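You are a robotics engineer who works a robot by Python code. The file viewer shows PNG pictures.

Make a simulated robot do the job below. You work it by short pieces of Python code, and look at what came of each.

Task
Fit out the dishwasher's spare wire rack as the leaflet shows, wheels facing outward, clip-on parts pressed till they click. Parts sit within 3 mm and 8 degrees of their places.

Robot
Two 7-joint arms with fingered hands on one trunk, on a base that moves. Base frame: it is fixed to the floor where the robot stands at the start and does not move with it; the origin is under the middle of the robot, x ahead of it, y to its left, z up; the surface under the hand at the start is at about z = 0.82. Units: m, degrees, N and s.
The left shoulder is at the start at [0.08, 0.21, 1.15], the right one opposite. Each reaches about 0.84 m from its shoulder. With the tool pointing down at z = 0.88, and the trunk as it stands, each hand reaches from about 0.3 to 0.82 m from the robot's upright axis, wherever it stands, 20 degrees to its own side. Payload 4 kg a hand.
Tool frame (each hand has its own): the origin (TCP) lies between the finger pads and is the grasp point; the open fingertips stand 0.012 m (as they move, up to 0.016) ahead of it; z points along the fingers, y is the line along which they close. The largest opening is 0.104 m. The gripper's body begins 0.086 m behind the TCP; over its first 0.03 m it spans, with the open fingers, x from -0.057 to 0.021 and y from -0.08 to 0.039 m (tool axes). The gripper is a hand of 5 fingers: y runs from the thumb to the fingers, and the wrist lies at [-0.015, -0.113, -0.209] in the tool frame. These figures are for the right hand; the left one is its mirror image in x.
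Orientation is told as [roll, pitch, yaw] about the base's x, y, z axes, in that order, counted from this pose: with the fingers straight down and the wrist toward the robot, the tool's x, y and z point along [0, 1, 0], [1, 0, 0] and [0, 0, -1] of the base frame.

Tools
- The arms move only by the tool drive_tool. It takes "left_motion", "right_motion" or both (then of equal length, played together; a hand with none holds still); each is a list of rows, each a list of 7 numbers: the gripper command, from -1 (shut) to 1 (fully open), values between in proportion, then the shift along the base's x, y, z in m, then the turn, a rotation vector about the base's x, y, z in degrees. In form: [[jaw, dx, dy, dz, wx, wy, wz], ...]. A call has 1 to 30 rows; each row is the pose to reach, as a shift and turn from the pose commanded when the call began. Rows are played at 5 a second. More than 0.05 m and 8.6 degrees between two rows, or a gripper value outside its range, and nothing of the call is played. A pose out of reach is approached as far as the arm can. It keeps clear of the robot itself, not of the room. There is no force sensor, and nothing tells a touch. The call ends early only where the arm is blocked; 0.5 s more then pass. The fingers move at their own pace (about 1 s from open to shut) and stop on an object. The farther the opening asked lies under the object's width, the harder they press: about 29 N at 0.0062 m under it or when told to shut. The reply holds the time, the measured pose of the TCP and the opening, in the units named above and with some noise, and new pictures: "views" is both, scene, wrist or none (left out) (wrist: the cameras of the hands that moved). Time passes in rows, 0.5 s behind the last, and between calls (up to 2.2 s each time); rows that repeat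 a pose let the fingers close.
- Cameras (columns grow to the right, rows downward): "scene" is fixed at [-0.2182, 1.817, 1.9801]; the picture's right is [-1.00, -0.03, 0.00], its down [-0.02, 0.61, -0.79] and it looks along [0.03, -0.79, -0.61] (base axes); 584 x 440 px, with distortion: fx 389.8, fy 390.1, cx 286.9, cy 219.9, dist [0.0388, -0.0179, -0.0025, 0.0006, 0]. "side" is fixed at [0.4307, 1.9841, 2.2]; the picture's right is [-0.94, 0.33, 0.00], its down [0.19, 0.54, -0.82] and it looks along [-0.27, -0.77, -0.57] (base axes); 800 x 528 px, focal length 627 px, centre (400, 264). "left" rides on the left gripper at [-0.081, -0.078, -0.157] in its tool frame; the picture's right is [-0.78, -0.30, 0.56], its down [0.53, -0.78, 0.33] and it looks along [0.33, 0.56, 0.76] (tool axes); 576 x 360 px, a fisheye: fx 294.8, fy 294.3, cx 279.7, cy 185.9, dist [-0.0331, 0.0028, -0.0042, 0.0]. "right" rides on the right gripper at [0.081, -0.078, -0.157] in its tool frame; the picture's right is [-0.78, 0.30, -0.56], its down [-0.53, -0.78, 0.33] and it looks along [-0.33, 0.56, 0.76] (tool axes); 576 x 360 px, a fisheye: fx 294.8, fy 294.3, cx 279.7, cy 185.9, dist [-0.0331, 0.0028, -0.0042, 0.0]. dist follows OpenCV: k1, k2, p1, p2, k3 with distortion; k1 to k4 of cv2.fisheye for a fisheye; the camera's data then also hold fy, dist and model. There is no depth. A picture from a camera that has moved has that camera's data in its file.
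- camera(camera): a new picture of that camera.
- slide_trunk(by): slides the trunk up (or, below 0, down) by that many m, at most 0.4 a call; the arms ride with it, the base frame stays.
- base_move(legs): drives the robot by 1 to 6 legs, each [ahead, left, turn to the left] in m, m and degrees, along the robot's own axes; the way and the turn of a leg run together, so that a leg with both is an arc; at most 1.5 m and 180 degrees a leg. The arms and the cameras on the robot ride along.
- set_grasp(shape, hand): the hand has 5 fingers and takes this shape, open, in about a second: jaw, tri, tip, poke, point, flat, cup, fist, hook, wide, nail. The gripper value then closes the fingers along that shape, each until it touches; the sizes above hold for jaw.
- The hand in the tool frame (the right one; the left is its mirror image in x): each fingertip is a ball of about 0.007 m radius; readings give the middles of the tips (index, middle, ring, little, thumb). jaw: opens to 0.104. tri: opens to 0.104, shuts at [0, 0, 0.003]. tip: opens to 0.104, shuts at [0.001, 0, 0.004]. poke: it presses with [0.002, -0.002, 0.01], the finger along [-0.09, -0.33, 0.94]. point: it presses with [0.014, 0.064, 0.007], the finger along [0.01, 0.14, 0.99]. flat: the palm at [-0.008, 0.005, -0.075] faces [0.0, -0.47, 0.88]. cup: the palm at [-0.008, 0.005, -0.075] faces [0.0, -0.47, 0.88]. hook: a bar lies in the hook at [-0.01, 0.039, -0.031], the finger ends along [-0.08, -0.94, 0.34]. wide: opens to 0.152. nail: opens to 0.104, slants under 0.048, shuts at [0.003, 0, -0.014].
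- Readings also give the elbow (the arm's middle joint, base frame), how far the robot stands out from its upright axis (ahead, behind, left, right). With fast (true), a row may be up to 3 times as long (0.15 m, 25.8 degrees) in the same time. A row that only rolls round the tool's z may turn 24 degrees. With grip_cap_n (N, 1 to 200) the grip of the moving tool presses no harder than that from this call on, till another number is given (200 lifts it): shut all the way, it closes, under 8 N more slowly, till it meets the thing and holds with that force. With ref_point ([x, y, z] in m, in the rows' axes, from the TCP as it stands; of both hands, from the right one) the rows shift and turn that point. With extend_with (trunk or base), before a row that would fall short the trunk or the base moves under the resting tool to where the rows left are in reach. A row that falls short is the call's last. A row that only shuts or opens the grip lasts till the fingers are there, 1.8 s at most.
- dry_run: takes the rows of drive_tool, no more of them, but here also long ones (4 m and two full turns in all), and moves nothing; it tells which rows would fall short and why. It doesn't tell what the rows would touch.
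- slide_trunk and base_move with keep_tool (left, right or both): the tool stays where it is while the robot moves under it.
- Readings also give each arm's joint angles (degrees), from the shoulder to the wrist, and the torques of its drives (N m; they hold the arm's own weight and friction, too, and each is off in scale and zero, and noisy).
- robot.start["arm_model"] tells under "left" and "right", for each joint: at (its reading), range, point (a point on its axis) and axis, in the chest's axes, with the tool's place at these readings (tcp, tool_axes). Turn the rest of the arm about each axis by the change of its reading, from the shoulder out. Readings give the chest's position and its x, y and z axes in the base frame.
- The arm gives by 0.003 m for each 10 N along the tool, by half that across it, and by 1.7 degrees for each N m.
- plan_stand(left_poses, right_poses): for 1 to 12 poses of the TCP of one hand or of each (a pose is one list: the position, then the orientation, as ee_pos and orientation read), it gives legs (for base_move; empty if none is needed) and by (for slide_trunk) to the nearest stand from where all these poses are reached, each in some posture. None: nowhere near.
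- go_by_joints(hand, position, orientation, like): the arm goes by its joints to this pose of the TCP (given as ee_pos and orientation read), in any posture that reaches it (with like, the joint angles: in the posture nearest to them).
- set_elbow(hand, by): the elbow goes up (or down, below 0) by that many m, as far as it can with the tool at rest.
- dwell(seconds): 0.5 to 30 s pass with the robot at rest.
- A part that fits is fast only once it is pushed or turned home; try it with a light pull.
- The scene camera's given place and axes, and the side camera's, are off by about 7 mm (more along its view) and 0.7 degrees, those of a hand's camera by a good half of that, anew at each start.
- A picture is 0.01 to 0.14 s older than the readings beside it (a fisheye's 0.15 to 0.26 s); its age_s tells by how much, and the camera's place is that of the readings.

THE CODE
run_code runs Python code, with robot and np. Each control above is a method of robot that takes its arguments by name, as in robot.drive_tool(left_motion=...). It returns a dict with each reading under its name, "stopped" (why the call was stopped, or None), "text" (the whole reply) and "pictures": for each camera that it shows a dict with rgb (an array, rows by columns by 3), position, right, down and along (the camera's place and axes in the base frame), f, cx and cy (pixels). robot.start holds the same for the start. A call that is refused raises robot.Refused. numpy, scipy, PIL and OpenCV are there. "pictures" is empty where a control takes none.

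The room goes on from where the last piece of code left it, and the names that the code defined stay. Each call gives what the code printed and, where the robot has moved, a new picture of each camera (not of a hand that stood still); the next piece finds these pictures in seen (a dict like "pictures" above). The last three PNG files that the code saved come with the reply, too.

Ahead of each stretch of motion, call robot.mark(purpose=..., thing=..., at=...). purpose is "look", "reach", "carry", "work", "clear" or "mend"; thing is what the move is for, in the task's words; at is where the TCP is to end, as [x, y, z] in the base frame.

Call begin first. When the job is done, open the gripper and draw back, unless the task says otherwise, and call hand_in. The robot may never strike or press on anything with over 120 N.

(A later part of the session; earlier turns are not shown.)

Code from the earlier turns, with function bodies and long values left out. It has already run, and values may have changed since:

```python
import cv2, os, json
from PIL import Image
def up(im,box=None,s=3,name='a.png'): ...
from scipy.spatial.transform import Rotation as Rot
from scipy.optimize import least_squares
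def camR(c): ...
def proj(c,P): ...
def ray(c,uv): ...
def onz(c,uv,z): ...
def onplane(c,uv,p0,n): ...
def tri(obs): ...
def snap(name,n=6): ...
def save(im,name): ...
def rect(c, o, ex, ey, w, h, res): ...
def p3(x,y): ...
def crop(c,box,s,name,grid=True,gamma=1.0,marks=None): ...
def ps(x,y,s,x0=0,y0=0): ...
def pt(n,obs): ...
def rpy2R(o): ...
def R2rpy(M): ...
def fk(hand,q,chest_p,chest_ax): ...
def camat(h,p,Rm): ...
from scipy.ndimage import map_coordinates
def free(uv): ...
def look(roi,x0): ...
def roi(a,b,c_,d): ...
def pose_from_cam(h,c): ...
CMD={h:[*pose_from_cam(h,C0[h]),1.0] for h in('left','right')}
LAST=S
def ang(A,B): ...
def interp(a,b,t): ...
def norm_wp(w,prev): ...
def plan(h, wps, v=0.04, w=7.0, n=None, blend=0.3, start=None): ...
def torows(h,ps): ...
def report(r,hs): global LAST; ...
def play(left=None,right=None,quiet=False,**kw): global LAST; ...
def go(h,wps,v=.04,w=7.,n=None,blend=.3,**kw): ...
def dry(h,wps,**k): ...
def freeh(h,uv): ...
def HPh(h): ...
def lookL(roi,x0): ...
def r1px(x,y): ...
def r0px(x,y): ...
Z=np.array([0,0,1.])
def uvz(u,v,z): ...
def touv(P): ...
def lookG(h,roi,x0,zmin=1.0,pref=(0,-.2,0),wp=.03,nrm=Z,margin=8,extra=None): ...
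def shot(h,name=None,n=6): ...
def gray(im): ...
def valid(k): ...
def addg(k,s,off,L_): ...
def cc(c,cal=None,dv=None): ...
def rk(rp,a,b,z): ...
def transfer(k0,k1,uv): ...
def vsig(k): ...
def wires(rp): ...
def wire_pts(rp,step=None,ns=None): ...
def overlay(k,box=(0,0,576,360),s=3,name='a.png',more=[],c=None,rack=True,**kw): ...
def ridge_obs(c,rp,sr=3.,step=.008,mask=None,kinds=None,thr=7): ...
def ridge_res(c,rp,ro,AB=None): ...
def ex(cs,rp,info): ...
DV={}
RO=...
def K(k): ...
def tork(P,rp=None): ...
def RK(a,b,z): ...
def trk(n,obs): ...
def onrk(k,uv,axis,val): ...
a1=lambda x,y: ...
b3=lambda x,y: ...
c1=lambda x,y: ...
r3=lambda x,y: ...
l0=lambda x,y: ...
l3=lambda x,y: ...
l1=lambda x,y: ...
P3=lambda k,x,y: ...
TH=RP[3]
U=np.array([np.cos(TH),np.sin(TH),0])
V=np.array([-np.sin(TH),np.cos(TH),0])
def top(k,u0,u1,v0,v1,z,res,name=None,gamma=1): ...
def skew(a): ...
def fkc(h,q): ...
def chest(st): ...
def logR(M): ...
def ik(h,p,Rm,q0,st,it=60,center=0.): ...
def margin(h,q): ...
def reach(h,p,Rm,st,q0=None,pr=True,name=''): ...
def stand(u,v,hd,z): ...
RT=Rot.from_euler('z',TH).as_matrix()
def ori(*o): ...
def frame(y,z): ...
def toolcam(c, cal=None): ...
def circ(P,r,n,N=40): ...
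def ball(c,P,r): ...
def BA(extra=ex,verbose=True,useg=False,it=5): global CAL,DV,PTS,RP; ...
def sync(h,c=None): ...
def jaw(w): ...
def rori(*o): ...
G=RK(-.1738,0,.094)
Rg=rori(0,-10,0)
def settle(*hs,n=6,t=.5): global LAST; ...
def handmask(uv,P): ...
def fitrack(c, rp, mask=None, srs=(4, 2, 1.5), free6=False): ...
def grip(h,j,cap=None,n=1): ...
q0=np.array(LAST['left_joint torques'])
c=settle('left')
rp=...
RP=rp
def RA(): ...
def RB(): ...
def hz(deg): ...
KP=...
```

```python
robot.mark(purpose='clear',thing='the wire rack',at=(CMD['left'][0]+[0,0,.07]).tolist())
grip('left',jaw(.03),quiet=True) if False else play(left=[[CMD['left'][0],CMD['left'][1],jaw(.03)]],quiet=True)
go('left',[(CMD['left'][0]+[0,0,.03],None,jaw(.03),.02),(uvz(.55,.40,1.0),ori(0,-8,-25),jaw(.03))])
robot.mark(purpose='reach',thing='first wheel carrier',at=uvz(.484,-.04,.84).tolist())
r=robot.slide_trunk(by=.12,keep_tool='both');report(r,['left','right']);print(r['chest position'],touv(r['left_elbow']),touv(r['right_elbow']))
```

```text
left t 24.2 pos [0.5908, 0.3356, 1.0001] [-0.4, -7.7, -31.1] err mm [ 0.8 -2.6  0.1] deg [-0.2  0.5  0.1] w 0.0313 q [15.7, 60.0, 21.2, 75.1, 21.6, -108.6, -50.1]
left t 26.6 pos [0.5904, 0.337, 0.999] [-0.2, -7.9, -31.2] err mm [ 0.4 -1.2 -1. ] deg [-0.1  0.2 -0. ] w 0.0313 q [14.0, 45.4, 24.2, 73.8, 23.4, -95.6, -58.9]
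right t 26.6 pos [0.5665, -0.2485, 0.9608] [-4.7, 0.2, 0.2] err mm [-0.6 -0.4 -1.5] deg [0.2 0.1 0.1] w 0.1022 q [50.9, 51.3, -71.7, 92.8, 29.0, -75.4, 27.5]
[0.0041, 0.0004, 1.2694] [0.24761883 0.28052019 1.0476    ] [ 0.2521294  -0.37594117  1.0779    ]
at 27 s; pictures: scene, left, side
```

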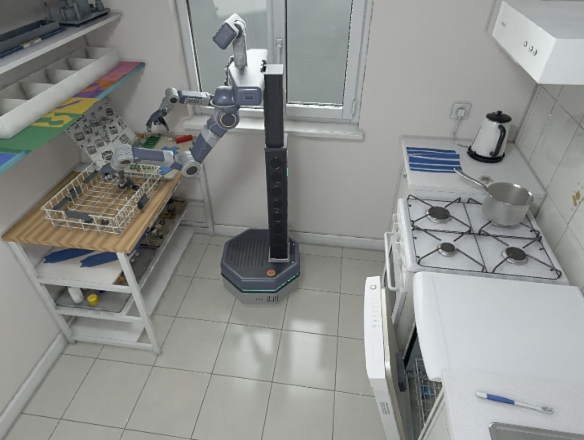

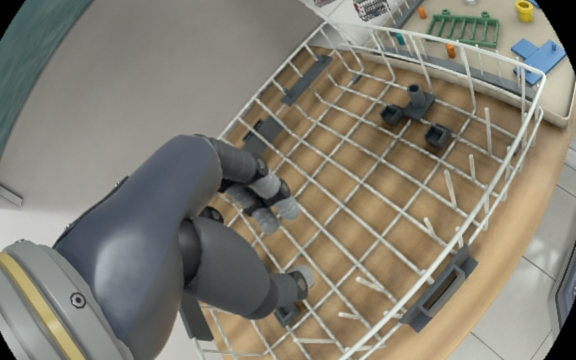

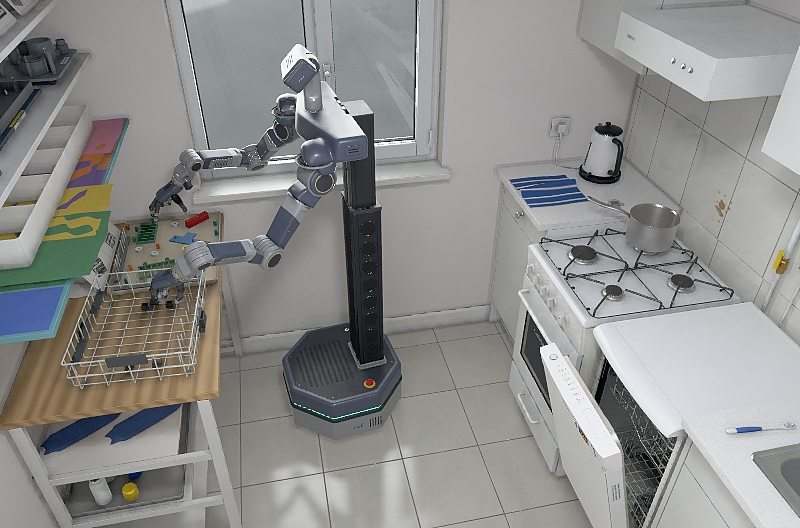

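```python
c=shot('left');RP=fitrack(cc(c),RP,handmask)
def base_to(u,v,hd,**kw):
    x,y,th=LAST['robot x, y, heading'];t=stand(u,v,hd,0);d=np.array([t[0]-x,t[1]-y]);dt=np.radians(t[2]-th)
    a=np.radians(th);d=np.array([[np.cos(a),np.sin(a)],[-np.sin(a),np.cos(a)]])@d
    if abs(dt)>1e-4:
        Vm=np.array([[np.sin(dt),np.cos(dt)-1],[1-np.cos(dt),np.sin(dt)]])/dt;d=np.linalg.solve(Vm,d)
    r=robot.base_move(legs=[[float(d[0]),float(d[1]),float(np.degrees(dt))]],**kw);report(r,['left','right'])
    x,y,th=r['robot x, y, heading'];print('base',r['robot x, y, heading'],'uv',touv([x,y,0]).round(3),round(th-np.degrees(TH),1),'elbows',touv(r['left_elbow']).round(2),touv(r['right_elbow']).round(2),r['chest position'])
    return r
r=base_to(.10,.26,-5,keep_tool='both')
a,b=settle('left','right')
fitrack(cc(a),RP,handmask,srs=(8,4,2,1.5))
top(cc(b),.42,.72,-.3,.1,.8285,.0003,'a.png')
```

```text
shot L8
fitrack n 583 med 0.11 uvz [0.6606 0.3462 0.8288] yaw -9.89 []
left t 32.7 pos [0.5865, 0.334, 0.999] [-0.3, -7.9, -31.1] err mm [-3.5 -4.2 -1. ] deg [-0.2  0.2  0.1] w 0.0313 q [-11.2, 9.5, 19.3, 124.5, 17.2, -92.7, -21.6]
right t 32.7 pos [0.5627, -0.2528, 0.9609] [-4.7, 0.2, 0.1] err mm [-4.4 -4.7 -1.4] deg [0.2 0.1 0. ] w 0.1022 q [73.9, 53.6, -69.4, 86.4, 53.7, -67.1, -12.3]
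base [0.1212, 0.2507, -11.0] uv [0.093 0.262 0.   ] -4.8 elbows [0.22 0.45 0.97] [ 0.18 -0.19  1.08] [0.1252, 0.2476, 1.2698]
shot L9
  left act-cmd [-3.6 -4.   0.1] [-0.12  0.2   0.21] read-cmd [-4.  -4.2 -0.9] w 0.0313 tips [[-9.0, 22.9, 4.2], [8.6, 23.4, 3.9], [0.1, -22.8, 2.9]]
shot R7
  right act-cmd [-4.  -3.7 -0.6] [-0.04 -0.03 -0.19] read-cmd [-4.8 -4.8 -1.2] w 0.1022 tips [[8.2, 58.1, 3.2], [-9.3, 58.9, 4.2], [0.1, -60.3, 2.1]]
fitrack n 555 med 0.11 uvz [0.6616 0.3467 0.8289] yaw -9.86 []
at 33 s; pictures: scene, right, left, side, a.png
```

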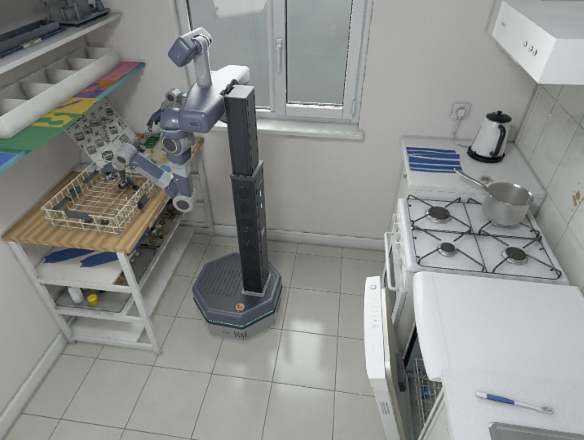

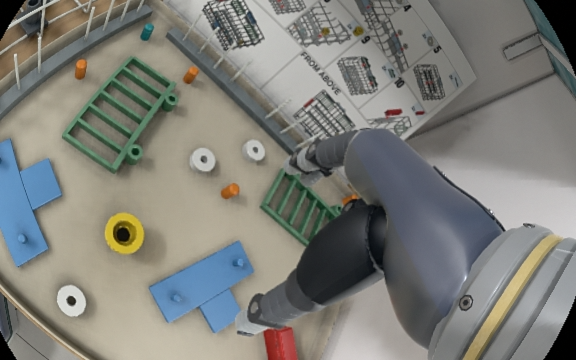

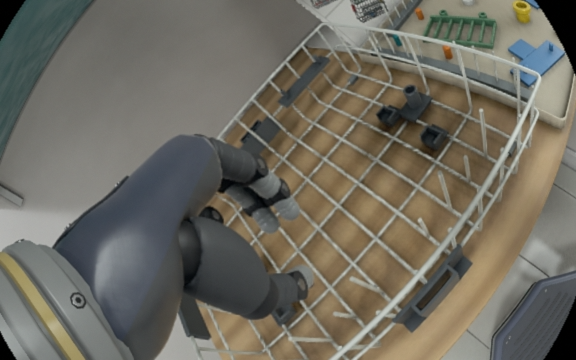

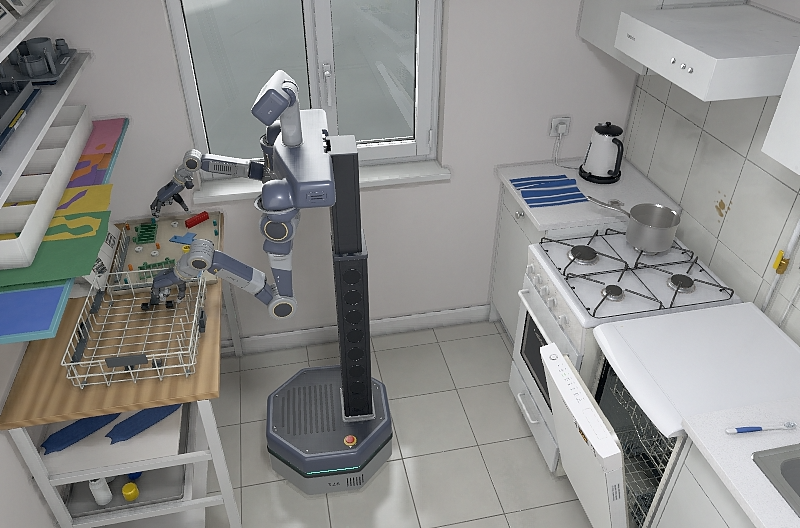

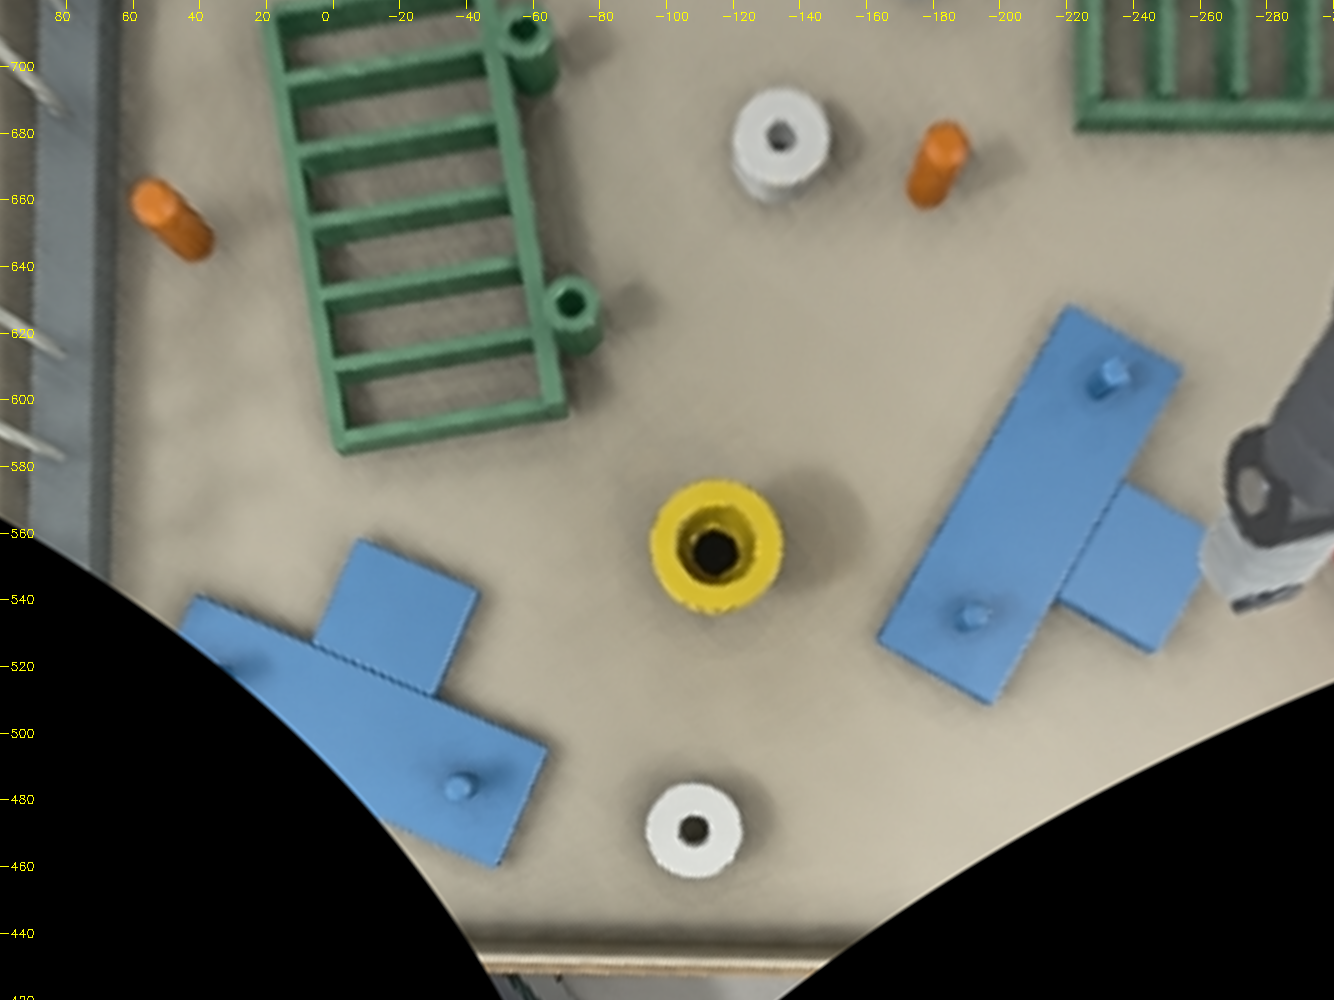

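```python
sync('left',a);sync('right',b)
def Box(lo,hi): return ('box',np.array(lo,float),np.array(hi,float))
def Cyl(p0,p1,r): return ('cyl',np.array(p0,float),np.array(p1,float),r)
def prim_pts(pr,eye,nb=None):
    # candidate outline points (part frame) with tangents; fixed count for a given primitive kind
    if pr[0]=='box':
        lo,hi=pr[1],pr[2];P=[];T=[]
        for ax in range(3):
            o=[i for i in range(3) if i!=ax];n=nb[ax];t=(np.arange(n)+.5)/n
            for s in((0,0),(0,1),(1,0),(1,1)):
                p=np.zeros((n,3));p[:,ax]=lo[ax]+(hi[ax]-lo[ax])*t;p[:,o[0]]=(lo,hi)[s[0]][o[0]];p[:,o[1]]=(lo,hi)[s[1]][o[1]];P.append(p);T.append(np.tile(np.eye(3)[ax],(n,1)))
        return np.vstack(P),np.vstack(T)
    p0,p1,r=pr[1:];d=p1-p0;Ln=np.linalg.norm(d);d=d/Ln;e=eye-p0;e=e-d*(e@d);de=np.linalg.norm(e)
    a=np.cross(d,[.31,.52,.8]);a/=np.linalg.norm(a);b=np.cross(d,a);t=(np.arange(nb[0])*2*np.pi/nb[0])[:,None]
    rad=a*np.cos(t)+b*np.sin(t);tg=-a*np.sin(t)+b*np.cos(t);P=[p0+r*rad,p1+r*rad];T=[tg,tg]
    e=e/max(de,1e-9);cs=min(r/max(de,1e-9),1.);f=np.cross(d,e);s=((np.arange(nb[1])+.5)/nb[1])[:,None]
    for sg in(-1,1): P.append(p0+d*Ln*s+r*(e*cs+sg*f*np.sqrt(1-cs*cs)));T.append(np.tile(d,(nb[1],1)))
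    return np.vstack(P),np.vstack(T)
def prim_nb(pr,step):
    if pr[0]=='box': return [max(int(x/step),1) for x in np.abs(pr[2]-pr[1])]
    return [max(int(2*np.pi*pr[3]/step),16),max(int(np.linalg.norm(pr[2]-pr[1])/step),1)]
def hull_pts(pr):
    out=[]
    if pr[0]=='box':
        lo,hi=pr[1],pr[2];ax=np.abs(hi-lo).argmax();n=max(int(abs(hi-lo)[ax]/.02),1)
        for i in range(n):
            l=lo.copy();h=hi.copy();l[ax]=lo[ax]+(hi[ax]-lo[ax])*i/n;h[ax]=lo[ax]+(hi[ax]-lo[ax])*(i+1)/n
            out.append(np.array([[(l,h)[a][0],(l,h)[b][1],(l,h)[c][2]] for a in(0,1) for b in(0,1) for c in(0,1)]))
        return out
    d=pr[2]-pr[1];return [np.vstack([circ(pr[1],pr[3],d,48),circ(pr[2],pr[3],d,48)])]
def silh(c,prims,p,Rm,step=.0015,SS=6):
    H=[proj(c,h@Rm.T+p) for pr in prims for h in hull_pts(pr)];al=np.vstack(H);lo=np.floor(al.min(0))-6;sz=((np.ceil(al.max(0))+6-lo)*SS).astype(int)
    M=np.zeros((sz[1],sz[0]),np.uint8)
    for h in H: cv2.fillConvexPoly(M,cv2.convexHull(np.round((h-lo)*SS*16).astype(np.int32)),1,8,4)
    eye=Rm.T@(c['position']-p);nbs=[prim_nb(pr,step) for pr in prims];PT=[prim_pts(pr,eye,nb) for pr,nb in zip(prims,nbs)]
    P=np.vstack([x[0] for x in PT]);T=np.vstack([x[1] for x in PT]);uv=proj(c,P@Rm.T+p);d=proj(c,(P+T*.0005)@Rm.T+p)-uv;d/=np.linalg.norm(d,axis=1,keepdims=True)+1e-12;nr=d[:,::-1]*[1,-1]
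    def at(x): q=np.round((x-lo)*SS).astype(int);return M[np.clip(q[:,1],0,sz[1]-1),np.clip(q[:,0],0,sz[0]-1)].astype(int)
    s1=at(uv+nr*.45);s2=at(uv-nr*.45);nr=nr*np.where(s1>s2,-1,1)[:,None]
    ok=(s1!=s2)&(at(uv+nr*2.)==0)&(at(uv-nr*1.2)==1)
    return np.where(ok)[0],uv[ok],nr[ok],nbs
def colf(im,kind):
    r,g,b=im[...,0],im[...,1],im[...,2];s=r+g+b+30
    return {'blue':lambda:(b-r)/s/.2,'green':lambda:(g-.5*(r+b))/s/.11,'red':lambda:(r-g)/s/.33,'orange':lambda:(r-b)/s/.42,'teal':lambda:(.5*(g+b)-r)/s/.27,'yellow':lambda:(.5*(r+g)-b)/s/.3}[kind]()
def edge_obs(c,prims,p,Rm,kind,sr=3.,mask=None,step=.0015,outok=None):
    idx,uv,nr,nbs=silh(c,prims,p,Rm,step);im=c['rgb'].astype(np.float32);offs=np.arange(-sr-3,sr+3.01,.25);H,W=im.shape[:2]
    ok=(uv[:,0]>4)&(uv[:,0]<W-5)&(uv[:,1]>4)&(uv[:,1]<H-5)
    if mask is not None: ok&=mask(uv,None)
    idx,uv,nr=idx[ok],uv[ok],nr[ok];X=uv[:,None,:]+offs[None,:,None]*nr[:,None,:];tg=nr[:,::-1]*[1,-1]
    pr=np.mean([np.stack([map_coordinates(im[...,k],[X[...,1]+s*tg[:,1:2],X[...,0]+s*tg[:,0:1]],order=1,mode='nearest') for k in range(3)],-1) for s in(-.8,0,.8)],0)
    out=[];k=6
    for i in range(len(idx)):
        j=np.arange(12,len(offs)-12);a=pr[i]
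        if callable(kind): al=kind(a)
        else: al=colf(a,kind)
        g=al[j-k]-al[j+k];m=g.argmax()
        if g[m]<.4 or al[j[m]-8]<.55 or a[j[m]+10].max()<12:continue
        ci,co=a[j[m]-7],a[j[m]+7]
        if outok is not None and not outok(a[j[m]+10]):continue
        dv=ci-co;t=(a[j[m]-7:j[m]+8]-co)@dv/(dv@dv)
        if np.sqrt(dv@dv)<18:continue
        o=offs[j[m]-7]+.25*(np.clip(t,-.1,1.1).sum()-.5)
        out.append((idx[i],*(uv[i]+o*nr[i]),*nr[i]))
    return np.array(out).reshape(-1,5),nbs
def edge_res(c,prims,p,Rm,eo):
    o,nbs=eo
    if len(o)==0:return np.zeros(0)
    eye=Rm.T@(c['position']-p);P=np.vstack([prim_pts(pr,eye,nb)[0] for pr,nb in zip(prims,nbs)])[o[:,0].astype(int)]
    return ((proj(c,P@Rm.T+p)-o[:,1:3])*o[:,3:5]).sum(1)
def outline(c,prims,p,Rm,box,s,name,eo=None,gamma=.8,more=None):
    o=crop(c,box,s,name,gamma=gamma,marks=more);idx,uv,nr,_=silh(c,prims,p,Rm,.0008)
    for q in (uv-np.array(box[:2])+.5)*s-.5: cv2.circle(o,(int(round(q[0])),int(round(q[1]))),1,(255,0,255),-1)
    if eo is not None:
        for q in (eo[0][:,1:3]-np.array(box[:2])+.5)*s-.5: cv2.circle(o,(int(round(q[0])),int(round(q[1]))),1,(255,255,0),-1)
    Image.fromarray(o).save(name);return o
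# carrier frame: x along the bar, y from the top edge to the tongue, z = axle direction, origin top edge, outer face z=0
def carrier(d):
    Lb,Hb,t,wt,ht,ar,al=d
    return [Box([-Lb/2,0,-t],[Lb/2,Hb,0]),Box([-wt/2,Hb,-t],[wt/2,Hb+ht,0]),Cyl([-.04,Hb/2,0],[-.04,Hb/2,al],ar),Cyl([.04,Hb/2,0],[.04,Hb/2,al],ar)]
CD=np.array([.115,.038,.004,.038,.034,.0036,.012])
def flat(u,v,z,yaw): return uvz(u,v,z),Rot.from_euler('z',TH+yaw).as_matrix()
xA=[.4835,.003,np.radians(-23-90)];xB=[.578,-.192,np.radians(-120-90)]
x=np.r_[xA,xB,.829,CD[:5]]
vs=['L0','R0','R5','R7','L8'];cs={k:K(k) for k in vs}
def fm(h): return lambda uv,P: freeh(h,uv)>3
for sr in(4,2,1.5):
    pr=carrier(np.r_[x[7:],CD[5:]]);E={(k,j):edge_obs(cs[k],pr,*flat(x[3*j],x[3*j+1],x[6],x[3*j+2]),'blue',sr,fm(cs[k]['hand'])) for k in vs for j in(0,1) if not(k=='L8' and j==1)}
    def f(y):
        pr=carrier(np.r_[y[7:],CD[5:]]);return np.concatenate([edge_res(cs[k],pr,*flat(y[3*j],y[3*j+1],y[6],y[3*j+2]),e) for (k,j),e in E.items()]+[(y[9:10]-.004)/.002])
    r=least_squares(f,x,loss='soft_l1',f_scale=.3,x_scale=.001);x=r.x
print(x.round(4),np.degrees(x[[2,5]])+90,np.median(np.abs(r.fun)),{k:len(e[0]) for k,e in E.items()})
XC=x.copy();pr=carrier(np.r_[x[7:],CD[5:]])
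outline(cs['R7'],pr,*flat(x[3],x[4],x[6],x[5]),(135,225,270,345),9,'a.png',E[('R7',1)])
outline(cs['L0'],pr,*flat(x[0],x[1],x[6],x[2]),(435,215,540,295),10,'b.png',E[('L0',0)]);
crop(cs['L0'],(535,105,576,200),12,'c.png')
```

```text
sync left [-3.6 -4.   0.1] [-0.12  0.2   0.21]
sync right [-4.  -3.7 -0.6] [-0.04 -0.03 -0.19]
[ 0.4821  0.0051 -1.982   0.5784 -0.1915 -3.6606  0.8294  0.1153  0.0397  0.0064  0.0391  0.0352] [ -23.55788344 -119.73518458] 0.1700551459027528 {('L0', 0): 379, ('L0', 1): 13, ('R0', 0): 382, ('R0', 1): 328, ('R5', 0): 181, ('R5', 1): 239, ('R7', 0): 182, ('R7', 1): 243, ('L8', 0): 165}
at 33 s; pictures: a.png, b.png, c.png
```

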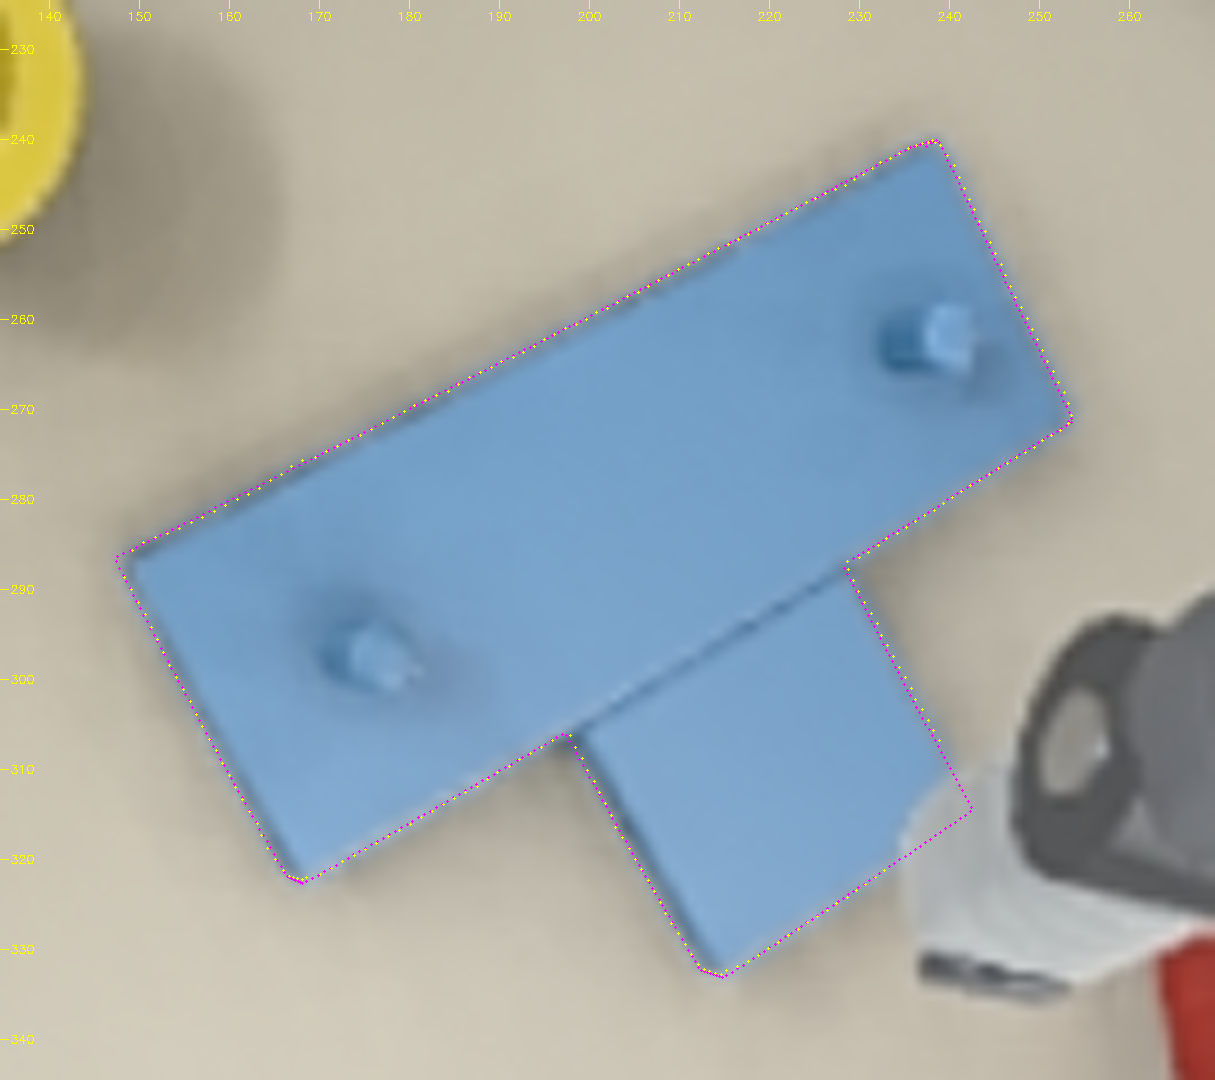

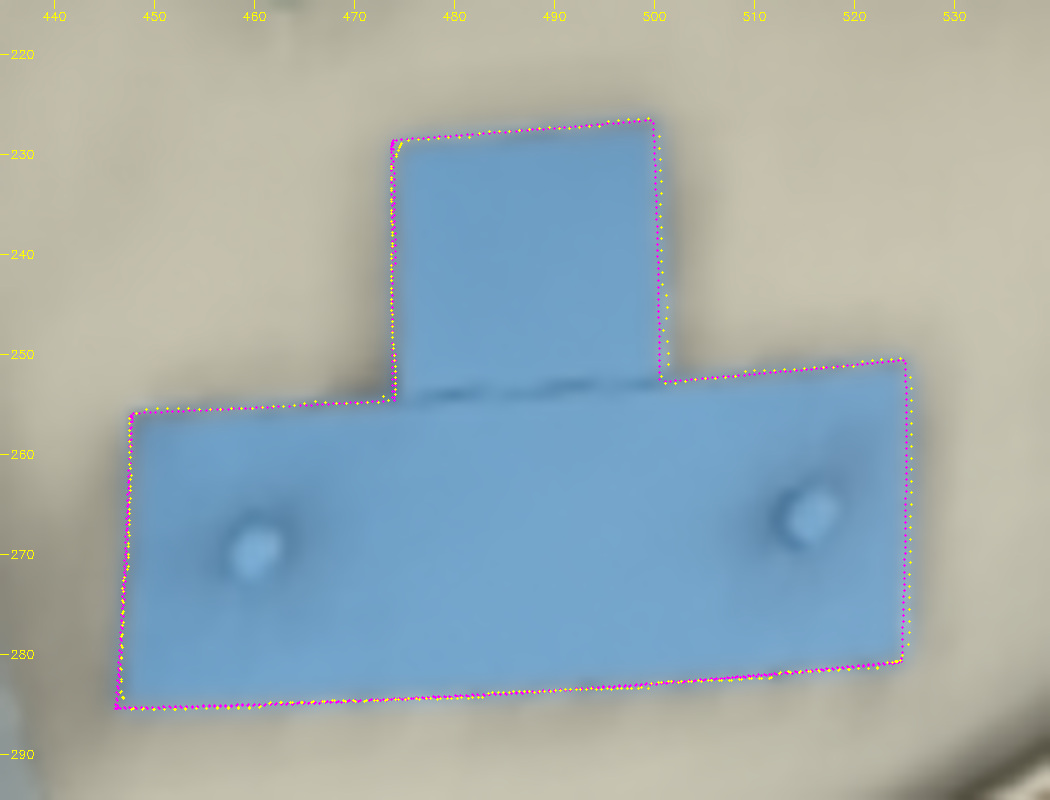

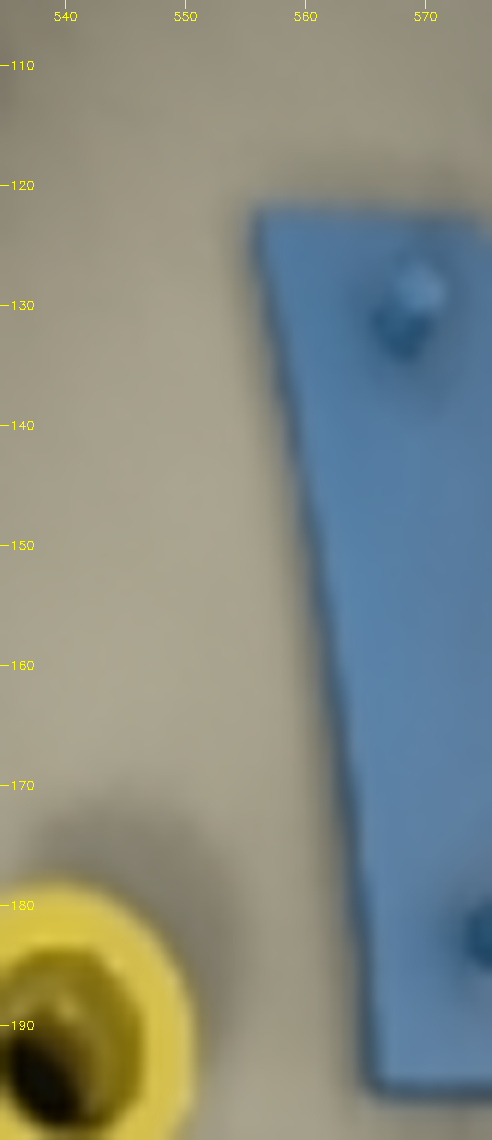

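```python
pA,RAc=flat(XC[0],XC[1],XC[6],XC[2]);pB,RBc=flat(XC[3],XC[4],XC[6],XC[5])
def t7(u,v): return proj(cc('R7'),uvz(.72-v*.0003,.1-u*.0003,.8285))
for nm,ob,(p_,R_) in [('B far',[('L0',(569.6,128.6)),('R7',(239.8,262)),('R5',(241,267.5))],(pB,RBc)),('A right',[('L0',(515.9,266.1)),('R7',t7(458,787)),('R0',p3(158,598))],(pA,RAc)),('A left',[('L0',(460.2,269.7)),('R0',p3(109,455))],(pA,RAc))]:
    P,e=tri([(K(k),uv) for k,uv in ob]);print(nm,touv(P).round(4),((P-p_)@R_*1e3).round(1),e)
def curst(): 
    cp=LAST['chest position'];ax=np.array(LAST['chest axes']);return [cp[0]-.0035,cp[1],np.degrees(np.arctan2(ax[0][1],ax[0][0])),cp[2]]
def sim(h,ps,q=None,st=None,every=2,center=0.):
    q=np.array(LAST[h+'_joint angles']) if q is None else q;st=st or curst();out=[]
    for i,(p,Rm,j) in enumerate(ps):
        q,e,P=ik(h,p,Rm,q,st,center=center);out.append((q,P,p,Rm))
        if every and(i%every==0 or i==len(ps)-1): print(i,touv(p).round(3),q.round(0),'err %.1f m %.0f'%(e*1e3,margin(h,q)),'el',touv(P[3]).round(2),'wr',touv(P[5]).round(2))
    return out
ax=pA+RAc@[.04,.0195,0];print(touv(ax))
e2=RAc[:,1];lf=np.cross(e2,Z);PH=25
Rp=frame(e2*np.cos(np.radians(PH))+lf*np.sin(np.radians(PH)),-Z);print(R2rpy(RT.T@Rp))
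wp=[(ax+[0,0,.06],Rp,jaw(.025)),(ax+[0,0,.012],Rp,jaw(.025),.015),(ax+[0,0,.10],Rp,-1),(RK(-.24,-.15,.17),interp([0,Rp,0],[0,hz(PH),0],.6)[1],-1),(RK(-.21,.04,.135),hz(PH),-1),(RK(-.2,.04,.08),hz(PH),-1)]
o=sim('right',plan('right',wp))
```

```text
B far [ 0.6018 -0.227   0.8445] [-37.9  19.3  15.2] [[-0.0, -0.1], [0.0, 0.1], [-0.1, -0.1]]
A right [ 0.4842 -0.0401  0.8415] [40.6 20.  12.1] [[-0.1, -0.5], [-0.5, -0.1], [0.0, 0.3]]
A left [0.5162 0.0328 0.8405] [-39.   20.2  11.1] [[-0.0, -0.5], [-0.3, 0.2]]
[ 0.48399354 -0.03934026  0.82938738]
[  0.           0.         -48.55788344]
0 [ 0.584 -0.185  0.959] [ 74.  53. -70.  87.  51. -67. -10.] err 0.0 m 33 el [ 0.18 -0.19  1.08] wr [ 0.47 -0.19  1.17]
2 [ 0.561 -0.152  0.944] [ 77.  45. -75.  98.  36. -70.   9.] err 0.0 m 30 el [ 0.16 -0.16  1.05] wr [ 0.45 -0.14  1.15]
4 [ 0.535 -0.114  0.925] [ 80.  35. -81. 106.  17. -76.  27.] err 0.0 m 27 el [ 0.15 -0.12  1.02] wr [ 0.43 -0.08  1.13]
6 [ 0.509 -0.076  0.907] [ 83.  23. -89. 112.  -1. -83.  41.] err 0.0 m 24 el [ 0.14 -0.07  0.99] wr [ 0.41 -0.02  1.12]
8 [ 0.487 -0.044  0.888] [  91.   14. -102.  113.  -16.  -88.   54.] err 0.1 m 16 el [ 0.13 -0.03  0.98] wr [0.4  0.03 1.1 ]
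10 [ 0.484 -0.039  0.859] [  96.   16. -112.  109.  -17.  -85.   61.] err 0.0 m 11 el [ 0.12 -0.04  0.99] wr [0.4  0.04 1.07]
12 [ 0.484 -0.039  0.872] [  95.   15. -109.  111.  -17.  -87.   59.] err 0.1 m 12 el [ 0.12 -0.04  0.98] wr [0.4  0.04 1.08]
14 [ 0.481 -0.03   0.932] [ 68.  10. -77. 118. -18. -99.  52.] err 0.0 m 16 el [ 0.15 -0.01  0.97] wr [0.4  0.04 1.14]
16 [0.471 0.005 0.942] [  61.   10.  -73.  122.  -15. -106.   66.] err 0.0 m 9 el [ 0.16 -0.01  0.97] wr [0.39 0.05 1.16]
18 [0.461 0.039 0.951] [  56.    8.  -70.  125.  -11. -110.   80.] err 0.0 m 5 el [0.16 0.   0.97] wr [0.37 0.07 1.17]
20 [0.451 0.074 0.961] [  52.    5.  -68.  128.  -10. -113.   94.] err 0.0 m 2 el [0.15 0.02 0.97] wr [0.36 0.08 1.18]
22 [0.441 0.109 0.97 ] [  50.   -1.  -69.  132.  -11. -112.  107.] err 0.0 m 3 el [0.13 0.04 0.97] wr [0.34 0.09 1.19]
24 [0.431 0.144 0.98 ] [  47.  -11.  -70.  135.  -16. -108.  118.] err 0.1 m 7 el [0.1  0.08 0.98] wr [0.32 0.11 1.19]
26 [0.422 0.178 0.989] [ 42. -23. -69. 137. -23. -99. 128.] err 0.0 m 10 el [0.06 0.12 1.  ] wr [0.29 0.13 1.18]
28 [0.418 0.215 0.993] [ 35. -34. -68. 135. -29. -86. 142.] err 0.0 m 12 el [0.01 0.14 1.02] wr [0.27 0.16 1.17]
30 [0.421 0.252 0.991] [ 32. -41. -69. 130. -34. -72. 158.] err 0.0 m 14 el [-0.02  0.15  1.05] wr [0.26 0.2  1.16]
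32 [0.429 0.291 0.984] [ 34. -50. -70. 122. -41. -55. 172.] err 0.1 m 0 el [-0.04  0.18  1.08] wr [0.25 0.24 1.13]
34 [0.438 0.33  0.977] [ 43. -66. -65. 113. -43. -32. 172.] err 7.8 m 0 el [-0.04  0.24  1.16] wr [0.25 0.28 1.11]
36 [0.447 0.369 0.97 ] [ 47. -66. -63. 105. -31. -19. 172.] err 36.4 m 0 el [-0.03  0.25  1.16] wr [0.26 0.3  1.08]
38 [0.457 0.399 0.948] [ 52. -66. -60.  92. -26.  -4. 172.] err 48.9 m 0 el [-0.01  0.27  1.16] wr [0.25 0.34 1.03]
40 [0.464 0.399 0.909] [ 55. -64. -64.  81.  57.  13.  94.] err 0.0 m 2 el [0.   0.27 1.15] wr [0.25 0.38 1.02]
at 33 s; pictures: none, as the robot has not moved
```

```python
CD=np.array([.1146,.039,.005,.0384,.0355,.0036,.012]);PH=15
Rp=frame(e2*np.cos(np.radians(PH))+lf*np.sin(np.radians(PH)),-Z)
wp=[(ax+[0,0,.06],Rp,jaw(.025)),(ax+[0,0,.012],Rp,jaw(.025),.015),(ax+[0,0,.07],Rp,-1),(uvz(.52,.05,.97),ori(0,0,50),-1),(RK(-.22,-.12,.18),RT@Rot.from_euler('y',-45,degrees=True).as_matrix()@rpy2R([0,0,115]),-1),(RK(-.21,.04,.135),hz(PH),-1),(RK(-.2,.04,.08),hz(PH),-1)]
o=sim('right',plan('right',wp))
print(touv(LAST['left_elbow']),LAST['left_joint angles'])
```

```text
0 [ 0.583 -0.184  0.959] [ 74.  52. -70.  87.  51. -67.  -9.] err 0.0 m 33 el [ 0.18 -0.19  1.08] wr [ 0.47 -0.19  1.17]
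2 [ 0.555 -0.143  0.939] [ 79.  43. -76.  99.  34. -70.  10.] err 0.0 m 28 el [ 0.16 -0.16  1.05] wr [ 0.44 -0.13  1.15]
4 [ 0.523 -0.097  0.917] [ 84.  30. -85. 109.  14. -77.  27.] err 0.0 m 23 el [ 0.14 -0.11  1.01] wr [ 0.41 -0.06  1.13]
6 [ 0.493 -0.052  0.895] [  96.   18. -103.  114.   -7.  -82.   41.] err 0.0 m 11 el [ 0.12 -0.04  0.99] wr [0.39 0.   1.1 ]
8 [ 0.484 -0.039  0.867] [ 103.   19. -115.  112.  -11.  -79.   50.] err 0.0 m 4 el [ 0.11 -0.05  0.99] wr [0.39 0.02 1.08]
10 [ 0.484 -0.039  0.853] [ 104.   20. -118.  110.  -11.  -77.   53.] err 0.0 m 3 el [ 0.1  -0.05  0.99] wr [0.39 0.02 1.06]
12 [ 0.486 -0.034  0.904] [  99.   16. -106.  117.   -8.  -83.   39.] err 0.0 m 8 el [ 0.12 -0.04  0.98] wr [0.38 0.02 1.11]
14 [ 0.492 -0.02   0.915] [  96.   20. -102.  119.    3.  -80.   28.] err 0.0 m 11 el [ 0.12 -0.05  0.99] wr [0.38 0.   1.12]
16 [ 0.498 -0.006  0.926] [ 91.  24. -96. 119.  16. -78.  16.] err 0.0 m 16 el [ 0.12 -0.08  1.  ] wr [ 0.38 -0.01  1.14]
18 [0.503 0.008 0.937] [ 84.  30. -90. 117.  29. -77.   6.] err 0.0 m 23 el [ 0.14 -0.1   1.01] wr [ 0.39 -0.02  1.15]
20 [0.509 0.022 0.948] [ 78.  36. -85. 115.  42. -76.  -4.] err 0.0 m 29 el [ 0.16 -0.13  1.03] wr [ 0.41 -0.04  1.16]
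22 [0.513 0.038 0.959] [ 73.  42. -82. 112.  54. -75. -15.] err 0.0 m 34 el [ 0.18 -0.15  1.04] wr [ 0.43 -0.04  1.17]
24 [0.511 0.059 0.968] [ 69.  45. -81. 111.  60. -75. -24.] err 0.0 m 36 el [ 0.2  -0.16  1.06] wr [ 0.44 -0.03  1.18]
26 [0.503 0.086 0.977] [ 66.  47. -82. 114.  62. -75. -31.] err 0.0 m 33 el [ 0.21 -0.17  1.06] wr [ 0.43 -0.01  1.19]
28 [0.489 0.119 0.984] [ 63.  47. -86. 119.  58. -73. -36.] err 0.0 m 28 el [ 0.22 -0.17  1.07] wr [0.41 0.03 1.19]
30 [0.473 0.153 0.991] [ 59.  48. -90. 124.  53. -72. -39.] err 0.0 m 23 el [ 0.23 -0.16  1.07] wr [0.39 0.06 1.19]
32 [0.458 0.187 0.998] [ 53.  49. -93. 128.  46. -71. -42.] err 0.0 m 19 el [ 0.26 -0.16  1.08] wr [0.36 0.1  1.2 ]
34 [0.445 0.221 1.003] [ 43.  51. -95. 130.  39. -73. -43.] err 0.0 m 17 el [ 0.3  -0.14  1.08] wr [0.34 0.13 1.2 ]
36 [0.439 0.255 1.002] [ 29.  53. -96. 128.  30. -78. -41.] err 0.0 m 19 el [ 0.34 -0.11  1.09] wr [0.32 0.18 1.19]
38 [0.439 0.288 0.995] [ 12.  55. -97. 123.  21. -86. -40.] err 0.0 m 24 el [ 0.39 -0.05  1.1 ] wr [0.3  0.23 1.18]
40 [0.444 0.322 0.986] [ -3.  58. -97. 113.  16. -93. -40.] err 0.0 m 22 el [0.41 0.02 1.11] wr [0.28 0.29 1.16]
42 [0.448 0.356 0.976] [-17.  60. -99. 102.  14. -97. -42.] err 0.0 m 18 el [0.42 0.08 1.12] wr [0.26 0.34 1.13]
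44 [0.452 0.39  0.967] [ -29.   62. -101.   90.   12.  -99.  -47.] err 0.0 m 16 el [0.41 0.13 1.13] wr [0.25 0.39 1.09]
46 [0.462 0.399 0.919] [ -32.   58. -105.   79.   10.  -93.  -46.] err 0.0 m 22 el [0.39 0.15 1.12] wr [0.25 0.4  1.03]
47 [0.464 0.399 0.909] [ -32.   58. -106.   78.    9.  -92.  -45.] err 0.1 m 23 el [0.39 0.15 1.11] wr [0.25 0.4  1.02]
[0.22300376 0.44763841 0.9708    ] [-11.1, 9.5, 19.3, 124.5, 17.2, -92.7, -21.6]
at 33 s; pictures: none, as the robot has not moved
```

```python
robot.mark(purpose='reach',thing='first wheel carrier',at=(ax+[0,0,.0115]).tolist())
wp=[(ax+[.01,-.02,.07],Rp,jaw(.03)),(ax+[0,0,.035],Rp,jaw(.025),.02)]
go('right',wp)
c=settle('right');cR=cc(c);print(touv(LAST['right_elbow']))
def fitpose(cs,prims,p,Rm,kind,srs=(4,2,1.5),masks=None,dof=None,prior=None,outok=None,verbose=True,step=.0015):
    # cs: cameras; x: world shift + world rotation vector about p; dof: 6xk matrix
    B=np.eye(6) if dof is None else np.asarray(dof,float);x=np.zeros(B.shape[1])
    def po(x): y=B@x;return p+y[:3],Rot.from_rotvec(y[3:]).as_matrix()@Rm
    sg=np.full(len(x),.02) if prior is None else np.asarray(prior)
    for sr in srs:
        E=[edge_obs(c,prims,*po(x),kind,sr,masks[i] if masks else None,step,outok) for i,c in enumerate(cs)]
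        r=least_squares(lambda x:np.concatenate([edge_res(c,prims,*po(x),e)/.4 for c,e in zip(cs,E)]+[x/sg]),x,loss='cauchy',x_scale=.001);x=r.x
    sd=np.sqrt(np.diag(np.linalg.inv(r.jac.T@r.jac)))
    if verbose: y=B@x;print('fit n',[len(e[0]) for e in E],'med %.2f'%(np.median(np.abs(r.fun[:-len(x)]))*.4),'d mm',(y[:3]*1e3).round(1),'deg',np.degrees(y[3:]).round(1),'sd',(sd*1e3).round(2))
    return (*po(x),E)
FLAT=np.eye(6)[:,[0,1,5]]
def notgrey(c): return c[0]-c[2]>8
p_,R_,E=fitpose([cR],carrier(CD),pA,RAc,'blue',dof=np.eye(6)[:,[0,1,2,5]],outok=notgrey)
tp,tR=c['pose']
outline(cR,carrier(CD),p_,R_,(130,130,370,340),5,'a.png',E[0],more=[ball(cR,tp+tR@t,.007) for t in c['tips'][[0,1,4]]]+[circ(p_+R_@[.04,.0195,.012],.0036,Z)])
print('axle in tool',((p_+R_@[.04,.0195,0]-tp)@tR*1e3).round(1))
```

```text
right t 36.0 pos [0.4759, -0.0917, 0.8642] [0.1, 0.0, -44.7] err mm [-1.  -0.3 -0.2] deg [ 0.1 -0.1  0.1] w 0.0238 q [95.6, 26.1, -114.1, 112.1, -7.4, -80.0, 58.8]
shot R8
  right act-cmd [ 1.   0.7 -0.3] [ 0.  -0.1  0.2] read-cmd [-0.9 -0.2 -0.1] w 0.0238 tips [[8.7, 19.8, 3.6], [-9.7, 20.3, 4.5], [0.7, -20.2, 2.7]]
[ 0.11301492 -0.09111377  1.003     ]
fit n [252] med 0.22 d mm [-0.   0.9  1.7] deg [ 0.  0. -0.] sd [0.05 0.06 0.2  1.3 ]
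axle in tool [-0.6 -0.9 33. ]
at 37 s; pictures: scene, right, side, a.png
```

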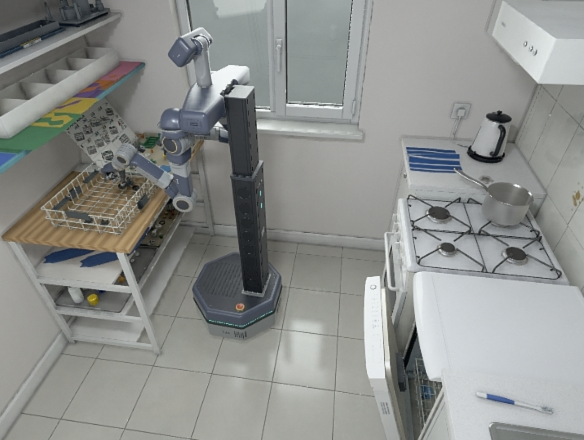

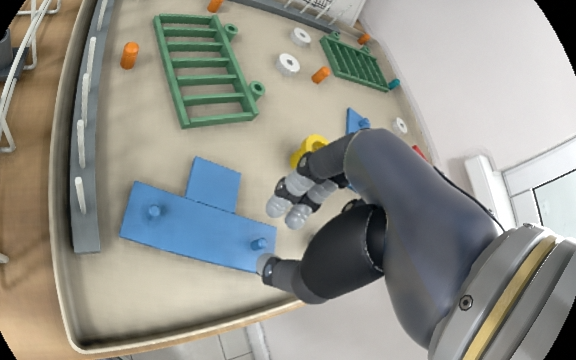

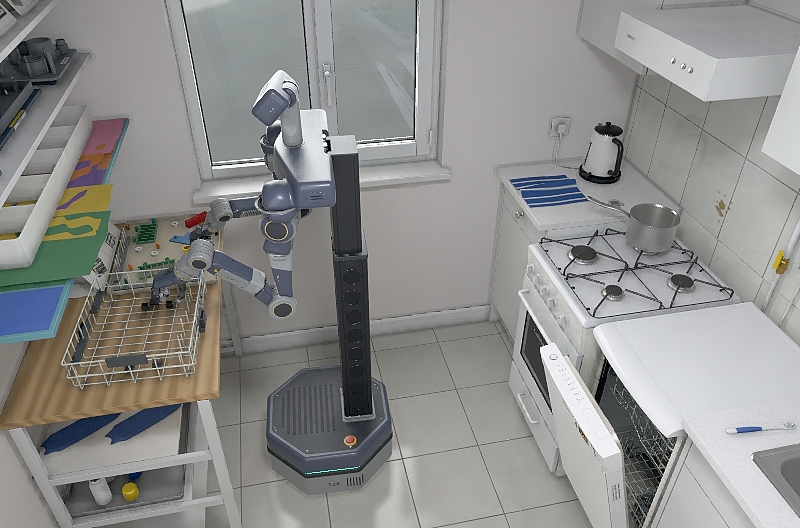

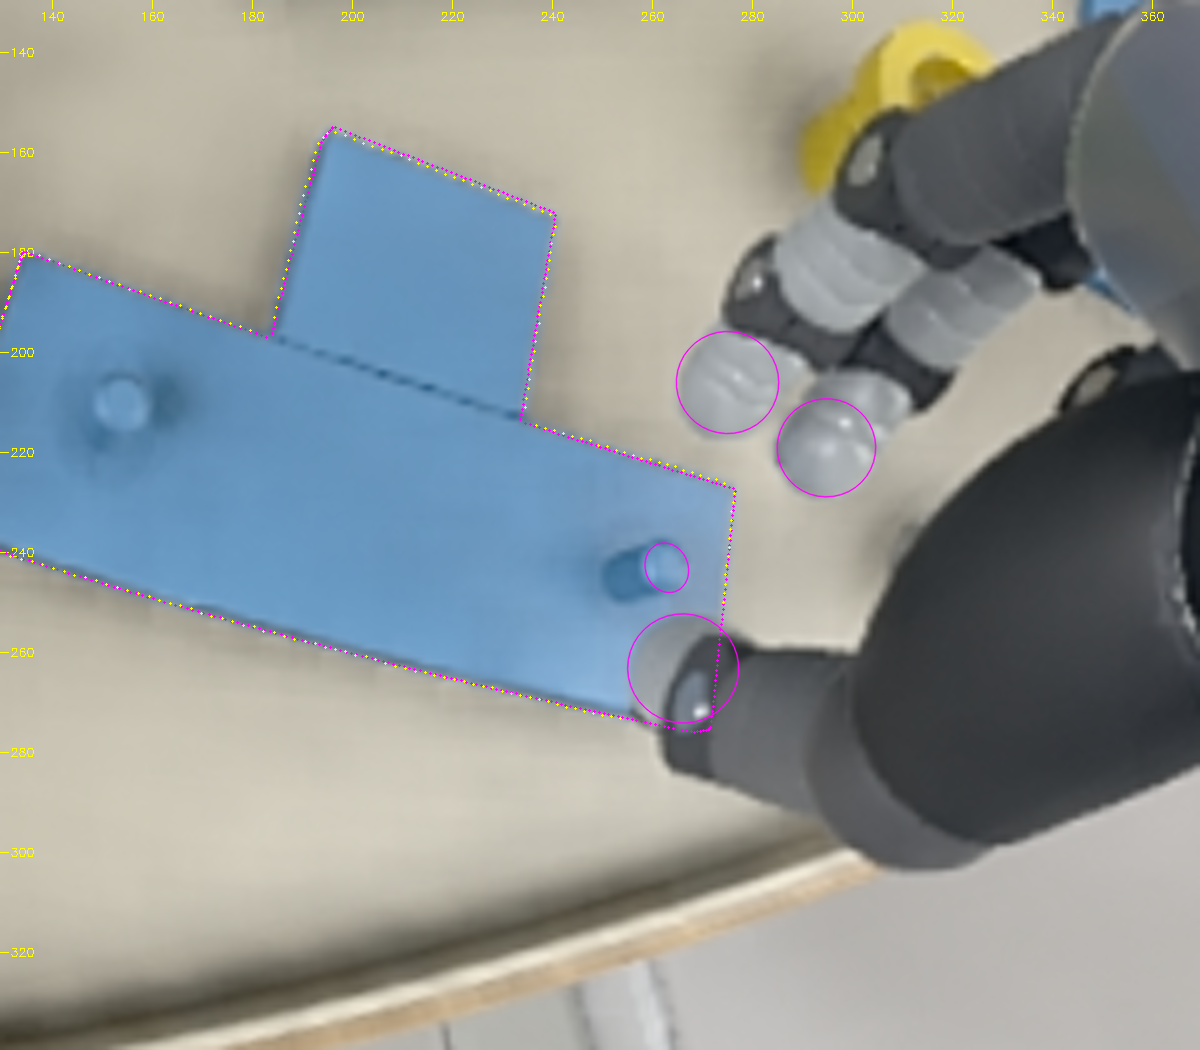

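```python
x=XC.copy();vs=['L0','R0','R5','R7','R8'];cs={k:K(k) for k in vs};x=np.r_[x,0.2]
for sr in(2,1.5):
    pr=carrier(np.r_[x[7:12],CD[5:]]);E={(k,j):edge_obs(cs[k],pr,*flat(x[3*j],x[3*j+1],x[6],x[3*j+2]),'blue',sr,fm(cs[k]['hand']) if k!='R8' else None,outok=notgrey) for k in vs for j in(0,1) if not(k in('R8','L0') and j==1)}
    def f(y):
        pr=carrier(np.r_[y[7:12],CD[5:]]);return np.concatenate([edge_res(cs[k],pr,*flat(y[3*j],y[3*j+1],y[6],y[3*j+2]),e)+y[12] for (k,j),e in E.items()]+[(y[9:10]-.004)/.002])
    r=least_squares(f,x,loss='soft_l1',f_scale=.3,x_scale=.001);x=r.x
print(x.round(4),np.median(np.abs(r.fun)))
CD[:5]=x[7:12];XC=x[:12].copy();pA,RAc=flat(XC[0],XC[1],XC[6],XC[2]);pB,RBc=flat(XC[3],XC[4],XC[6],XC[5])
p_,R_,E=fitpose([cR],carrier(CD),pA,RAc,'blue',dof=FLAT,outok=notgrey)
axp=p_+R_@[.04,CD[1]/2,0];print('axle in tool',((axp-tp)@tR*1e3).round(1))
```

```text
[ 0.4821  0.0052 -1.9824  0.5784 -0.1914 -3.661   0.8289  0.1157  0.0398  0.005   0.0395  0.0352  0.0358] 0.1726708506732344
fit n [256] med 0.11 d mm [-0.   0.1  0. ] deg [0.  0.  0.1] sd [0.03 0.04 0.87]
axle in tool [-1.  -0.  35.2]
at 37 s; pictures: none, as the robot has not moved
```

```python
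CD[:5]=[.1158,.0398,.005,.0395,.0352]
sync('right',c)
G=axp+[0,0,.0118]
go('right',[(G,Rp,jaw(.022),.01)],quiet=True)
grip('right',-1,15)
print((np.array(LAST['right_fingertips'])[[0,1,4]]*1e3).round(1))
robot.mark(purpose='carry',thing='first wheel carrier',at=RK(-.2,.04,.081).tolist())
go('right',[(G+[0,0,.05],Rp,-1,.015)])
c=settle('right');cR=cc(c);tp,tR=c['pose']
p_,R_,E=fitpose([cR],carrier(CD),p_+tp-G,R_,'blue',outok=notgrey,srs=(8,4,2,1.5),prior=[.005]*3+[.1]*3)
print('axle in tool',((p_+R_@[.04,CD[1]/2,0]-tp)@tR*1e3).round(1))
outline(cR,carrier(CD),p_,R_,(100,130,370,340),5,'a.png',E[0],more=[ball(cR,tp+tR@t,.007) for t in c['tips'][[0,1,4]]])
```

```text
sync right [ 1.   0.7 -0.3] [ 0.  -0.1  0.2]
right t 39.3 pos [0.4744, -0.092, 0.8424] [0.1, -0.1, -45.1] err mm [-2.8 -0.6  1.7] deg [ 0.  -0.1 -0.3] w 0.0073 q [91.7, 32.3, -117.3, 108.9, -5.7, -77.1, 68.3]
[[  8.9   6.1   5.2]
 [ -9.    7.6   3.7]
 [ -0.4 -19.1   3. ]]
right t 40.8 pos [0.4765, -0.0904, 0.8896] [0.1, 0.1, -45.0] err mm [-0.7  1.  -1.1] deg [ 0.1  0.  -0.2] w 0.0 q [87.3, 31.9, -108.6, 115.6, -2.4, -85.9, 63.1]
shot R9
  right act-cmd [ 0.8  0.6 -0.6] [ 0.03  0.11 -0.33] read-cmd [-0.7  0.9 -1.4] w 0.0 tips [[7.6, -0.7, 3.3], [-7.8, -1.1, 2.5], [0.9, -2.1, -0.4]]
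fit n [257] med 0.11 d mm [  8.9 -13.8 -49.2] deg [ 0.2  0.2 -7.5] sd [0.1  0.07 0.37 5.78 3.29 1.75]
axle in tool [-7.  11.5 61.1]
at 41 s; pictures: scene, right, side, a.png
```

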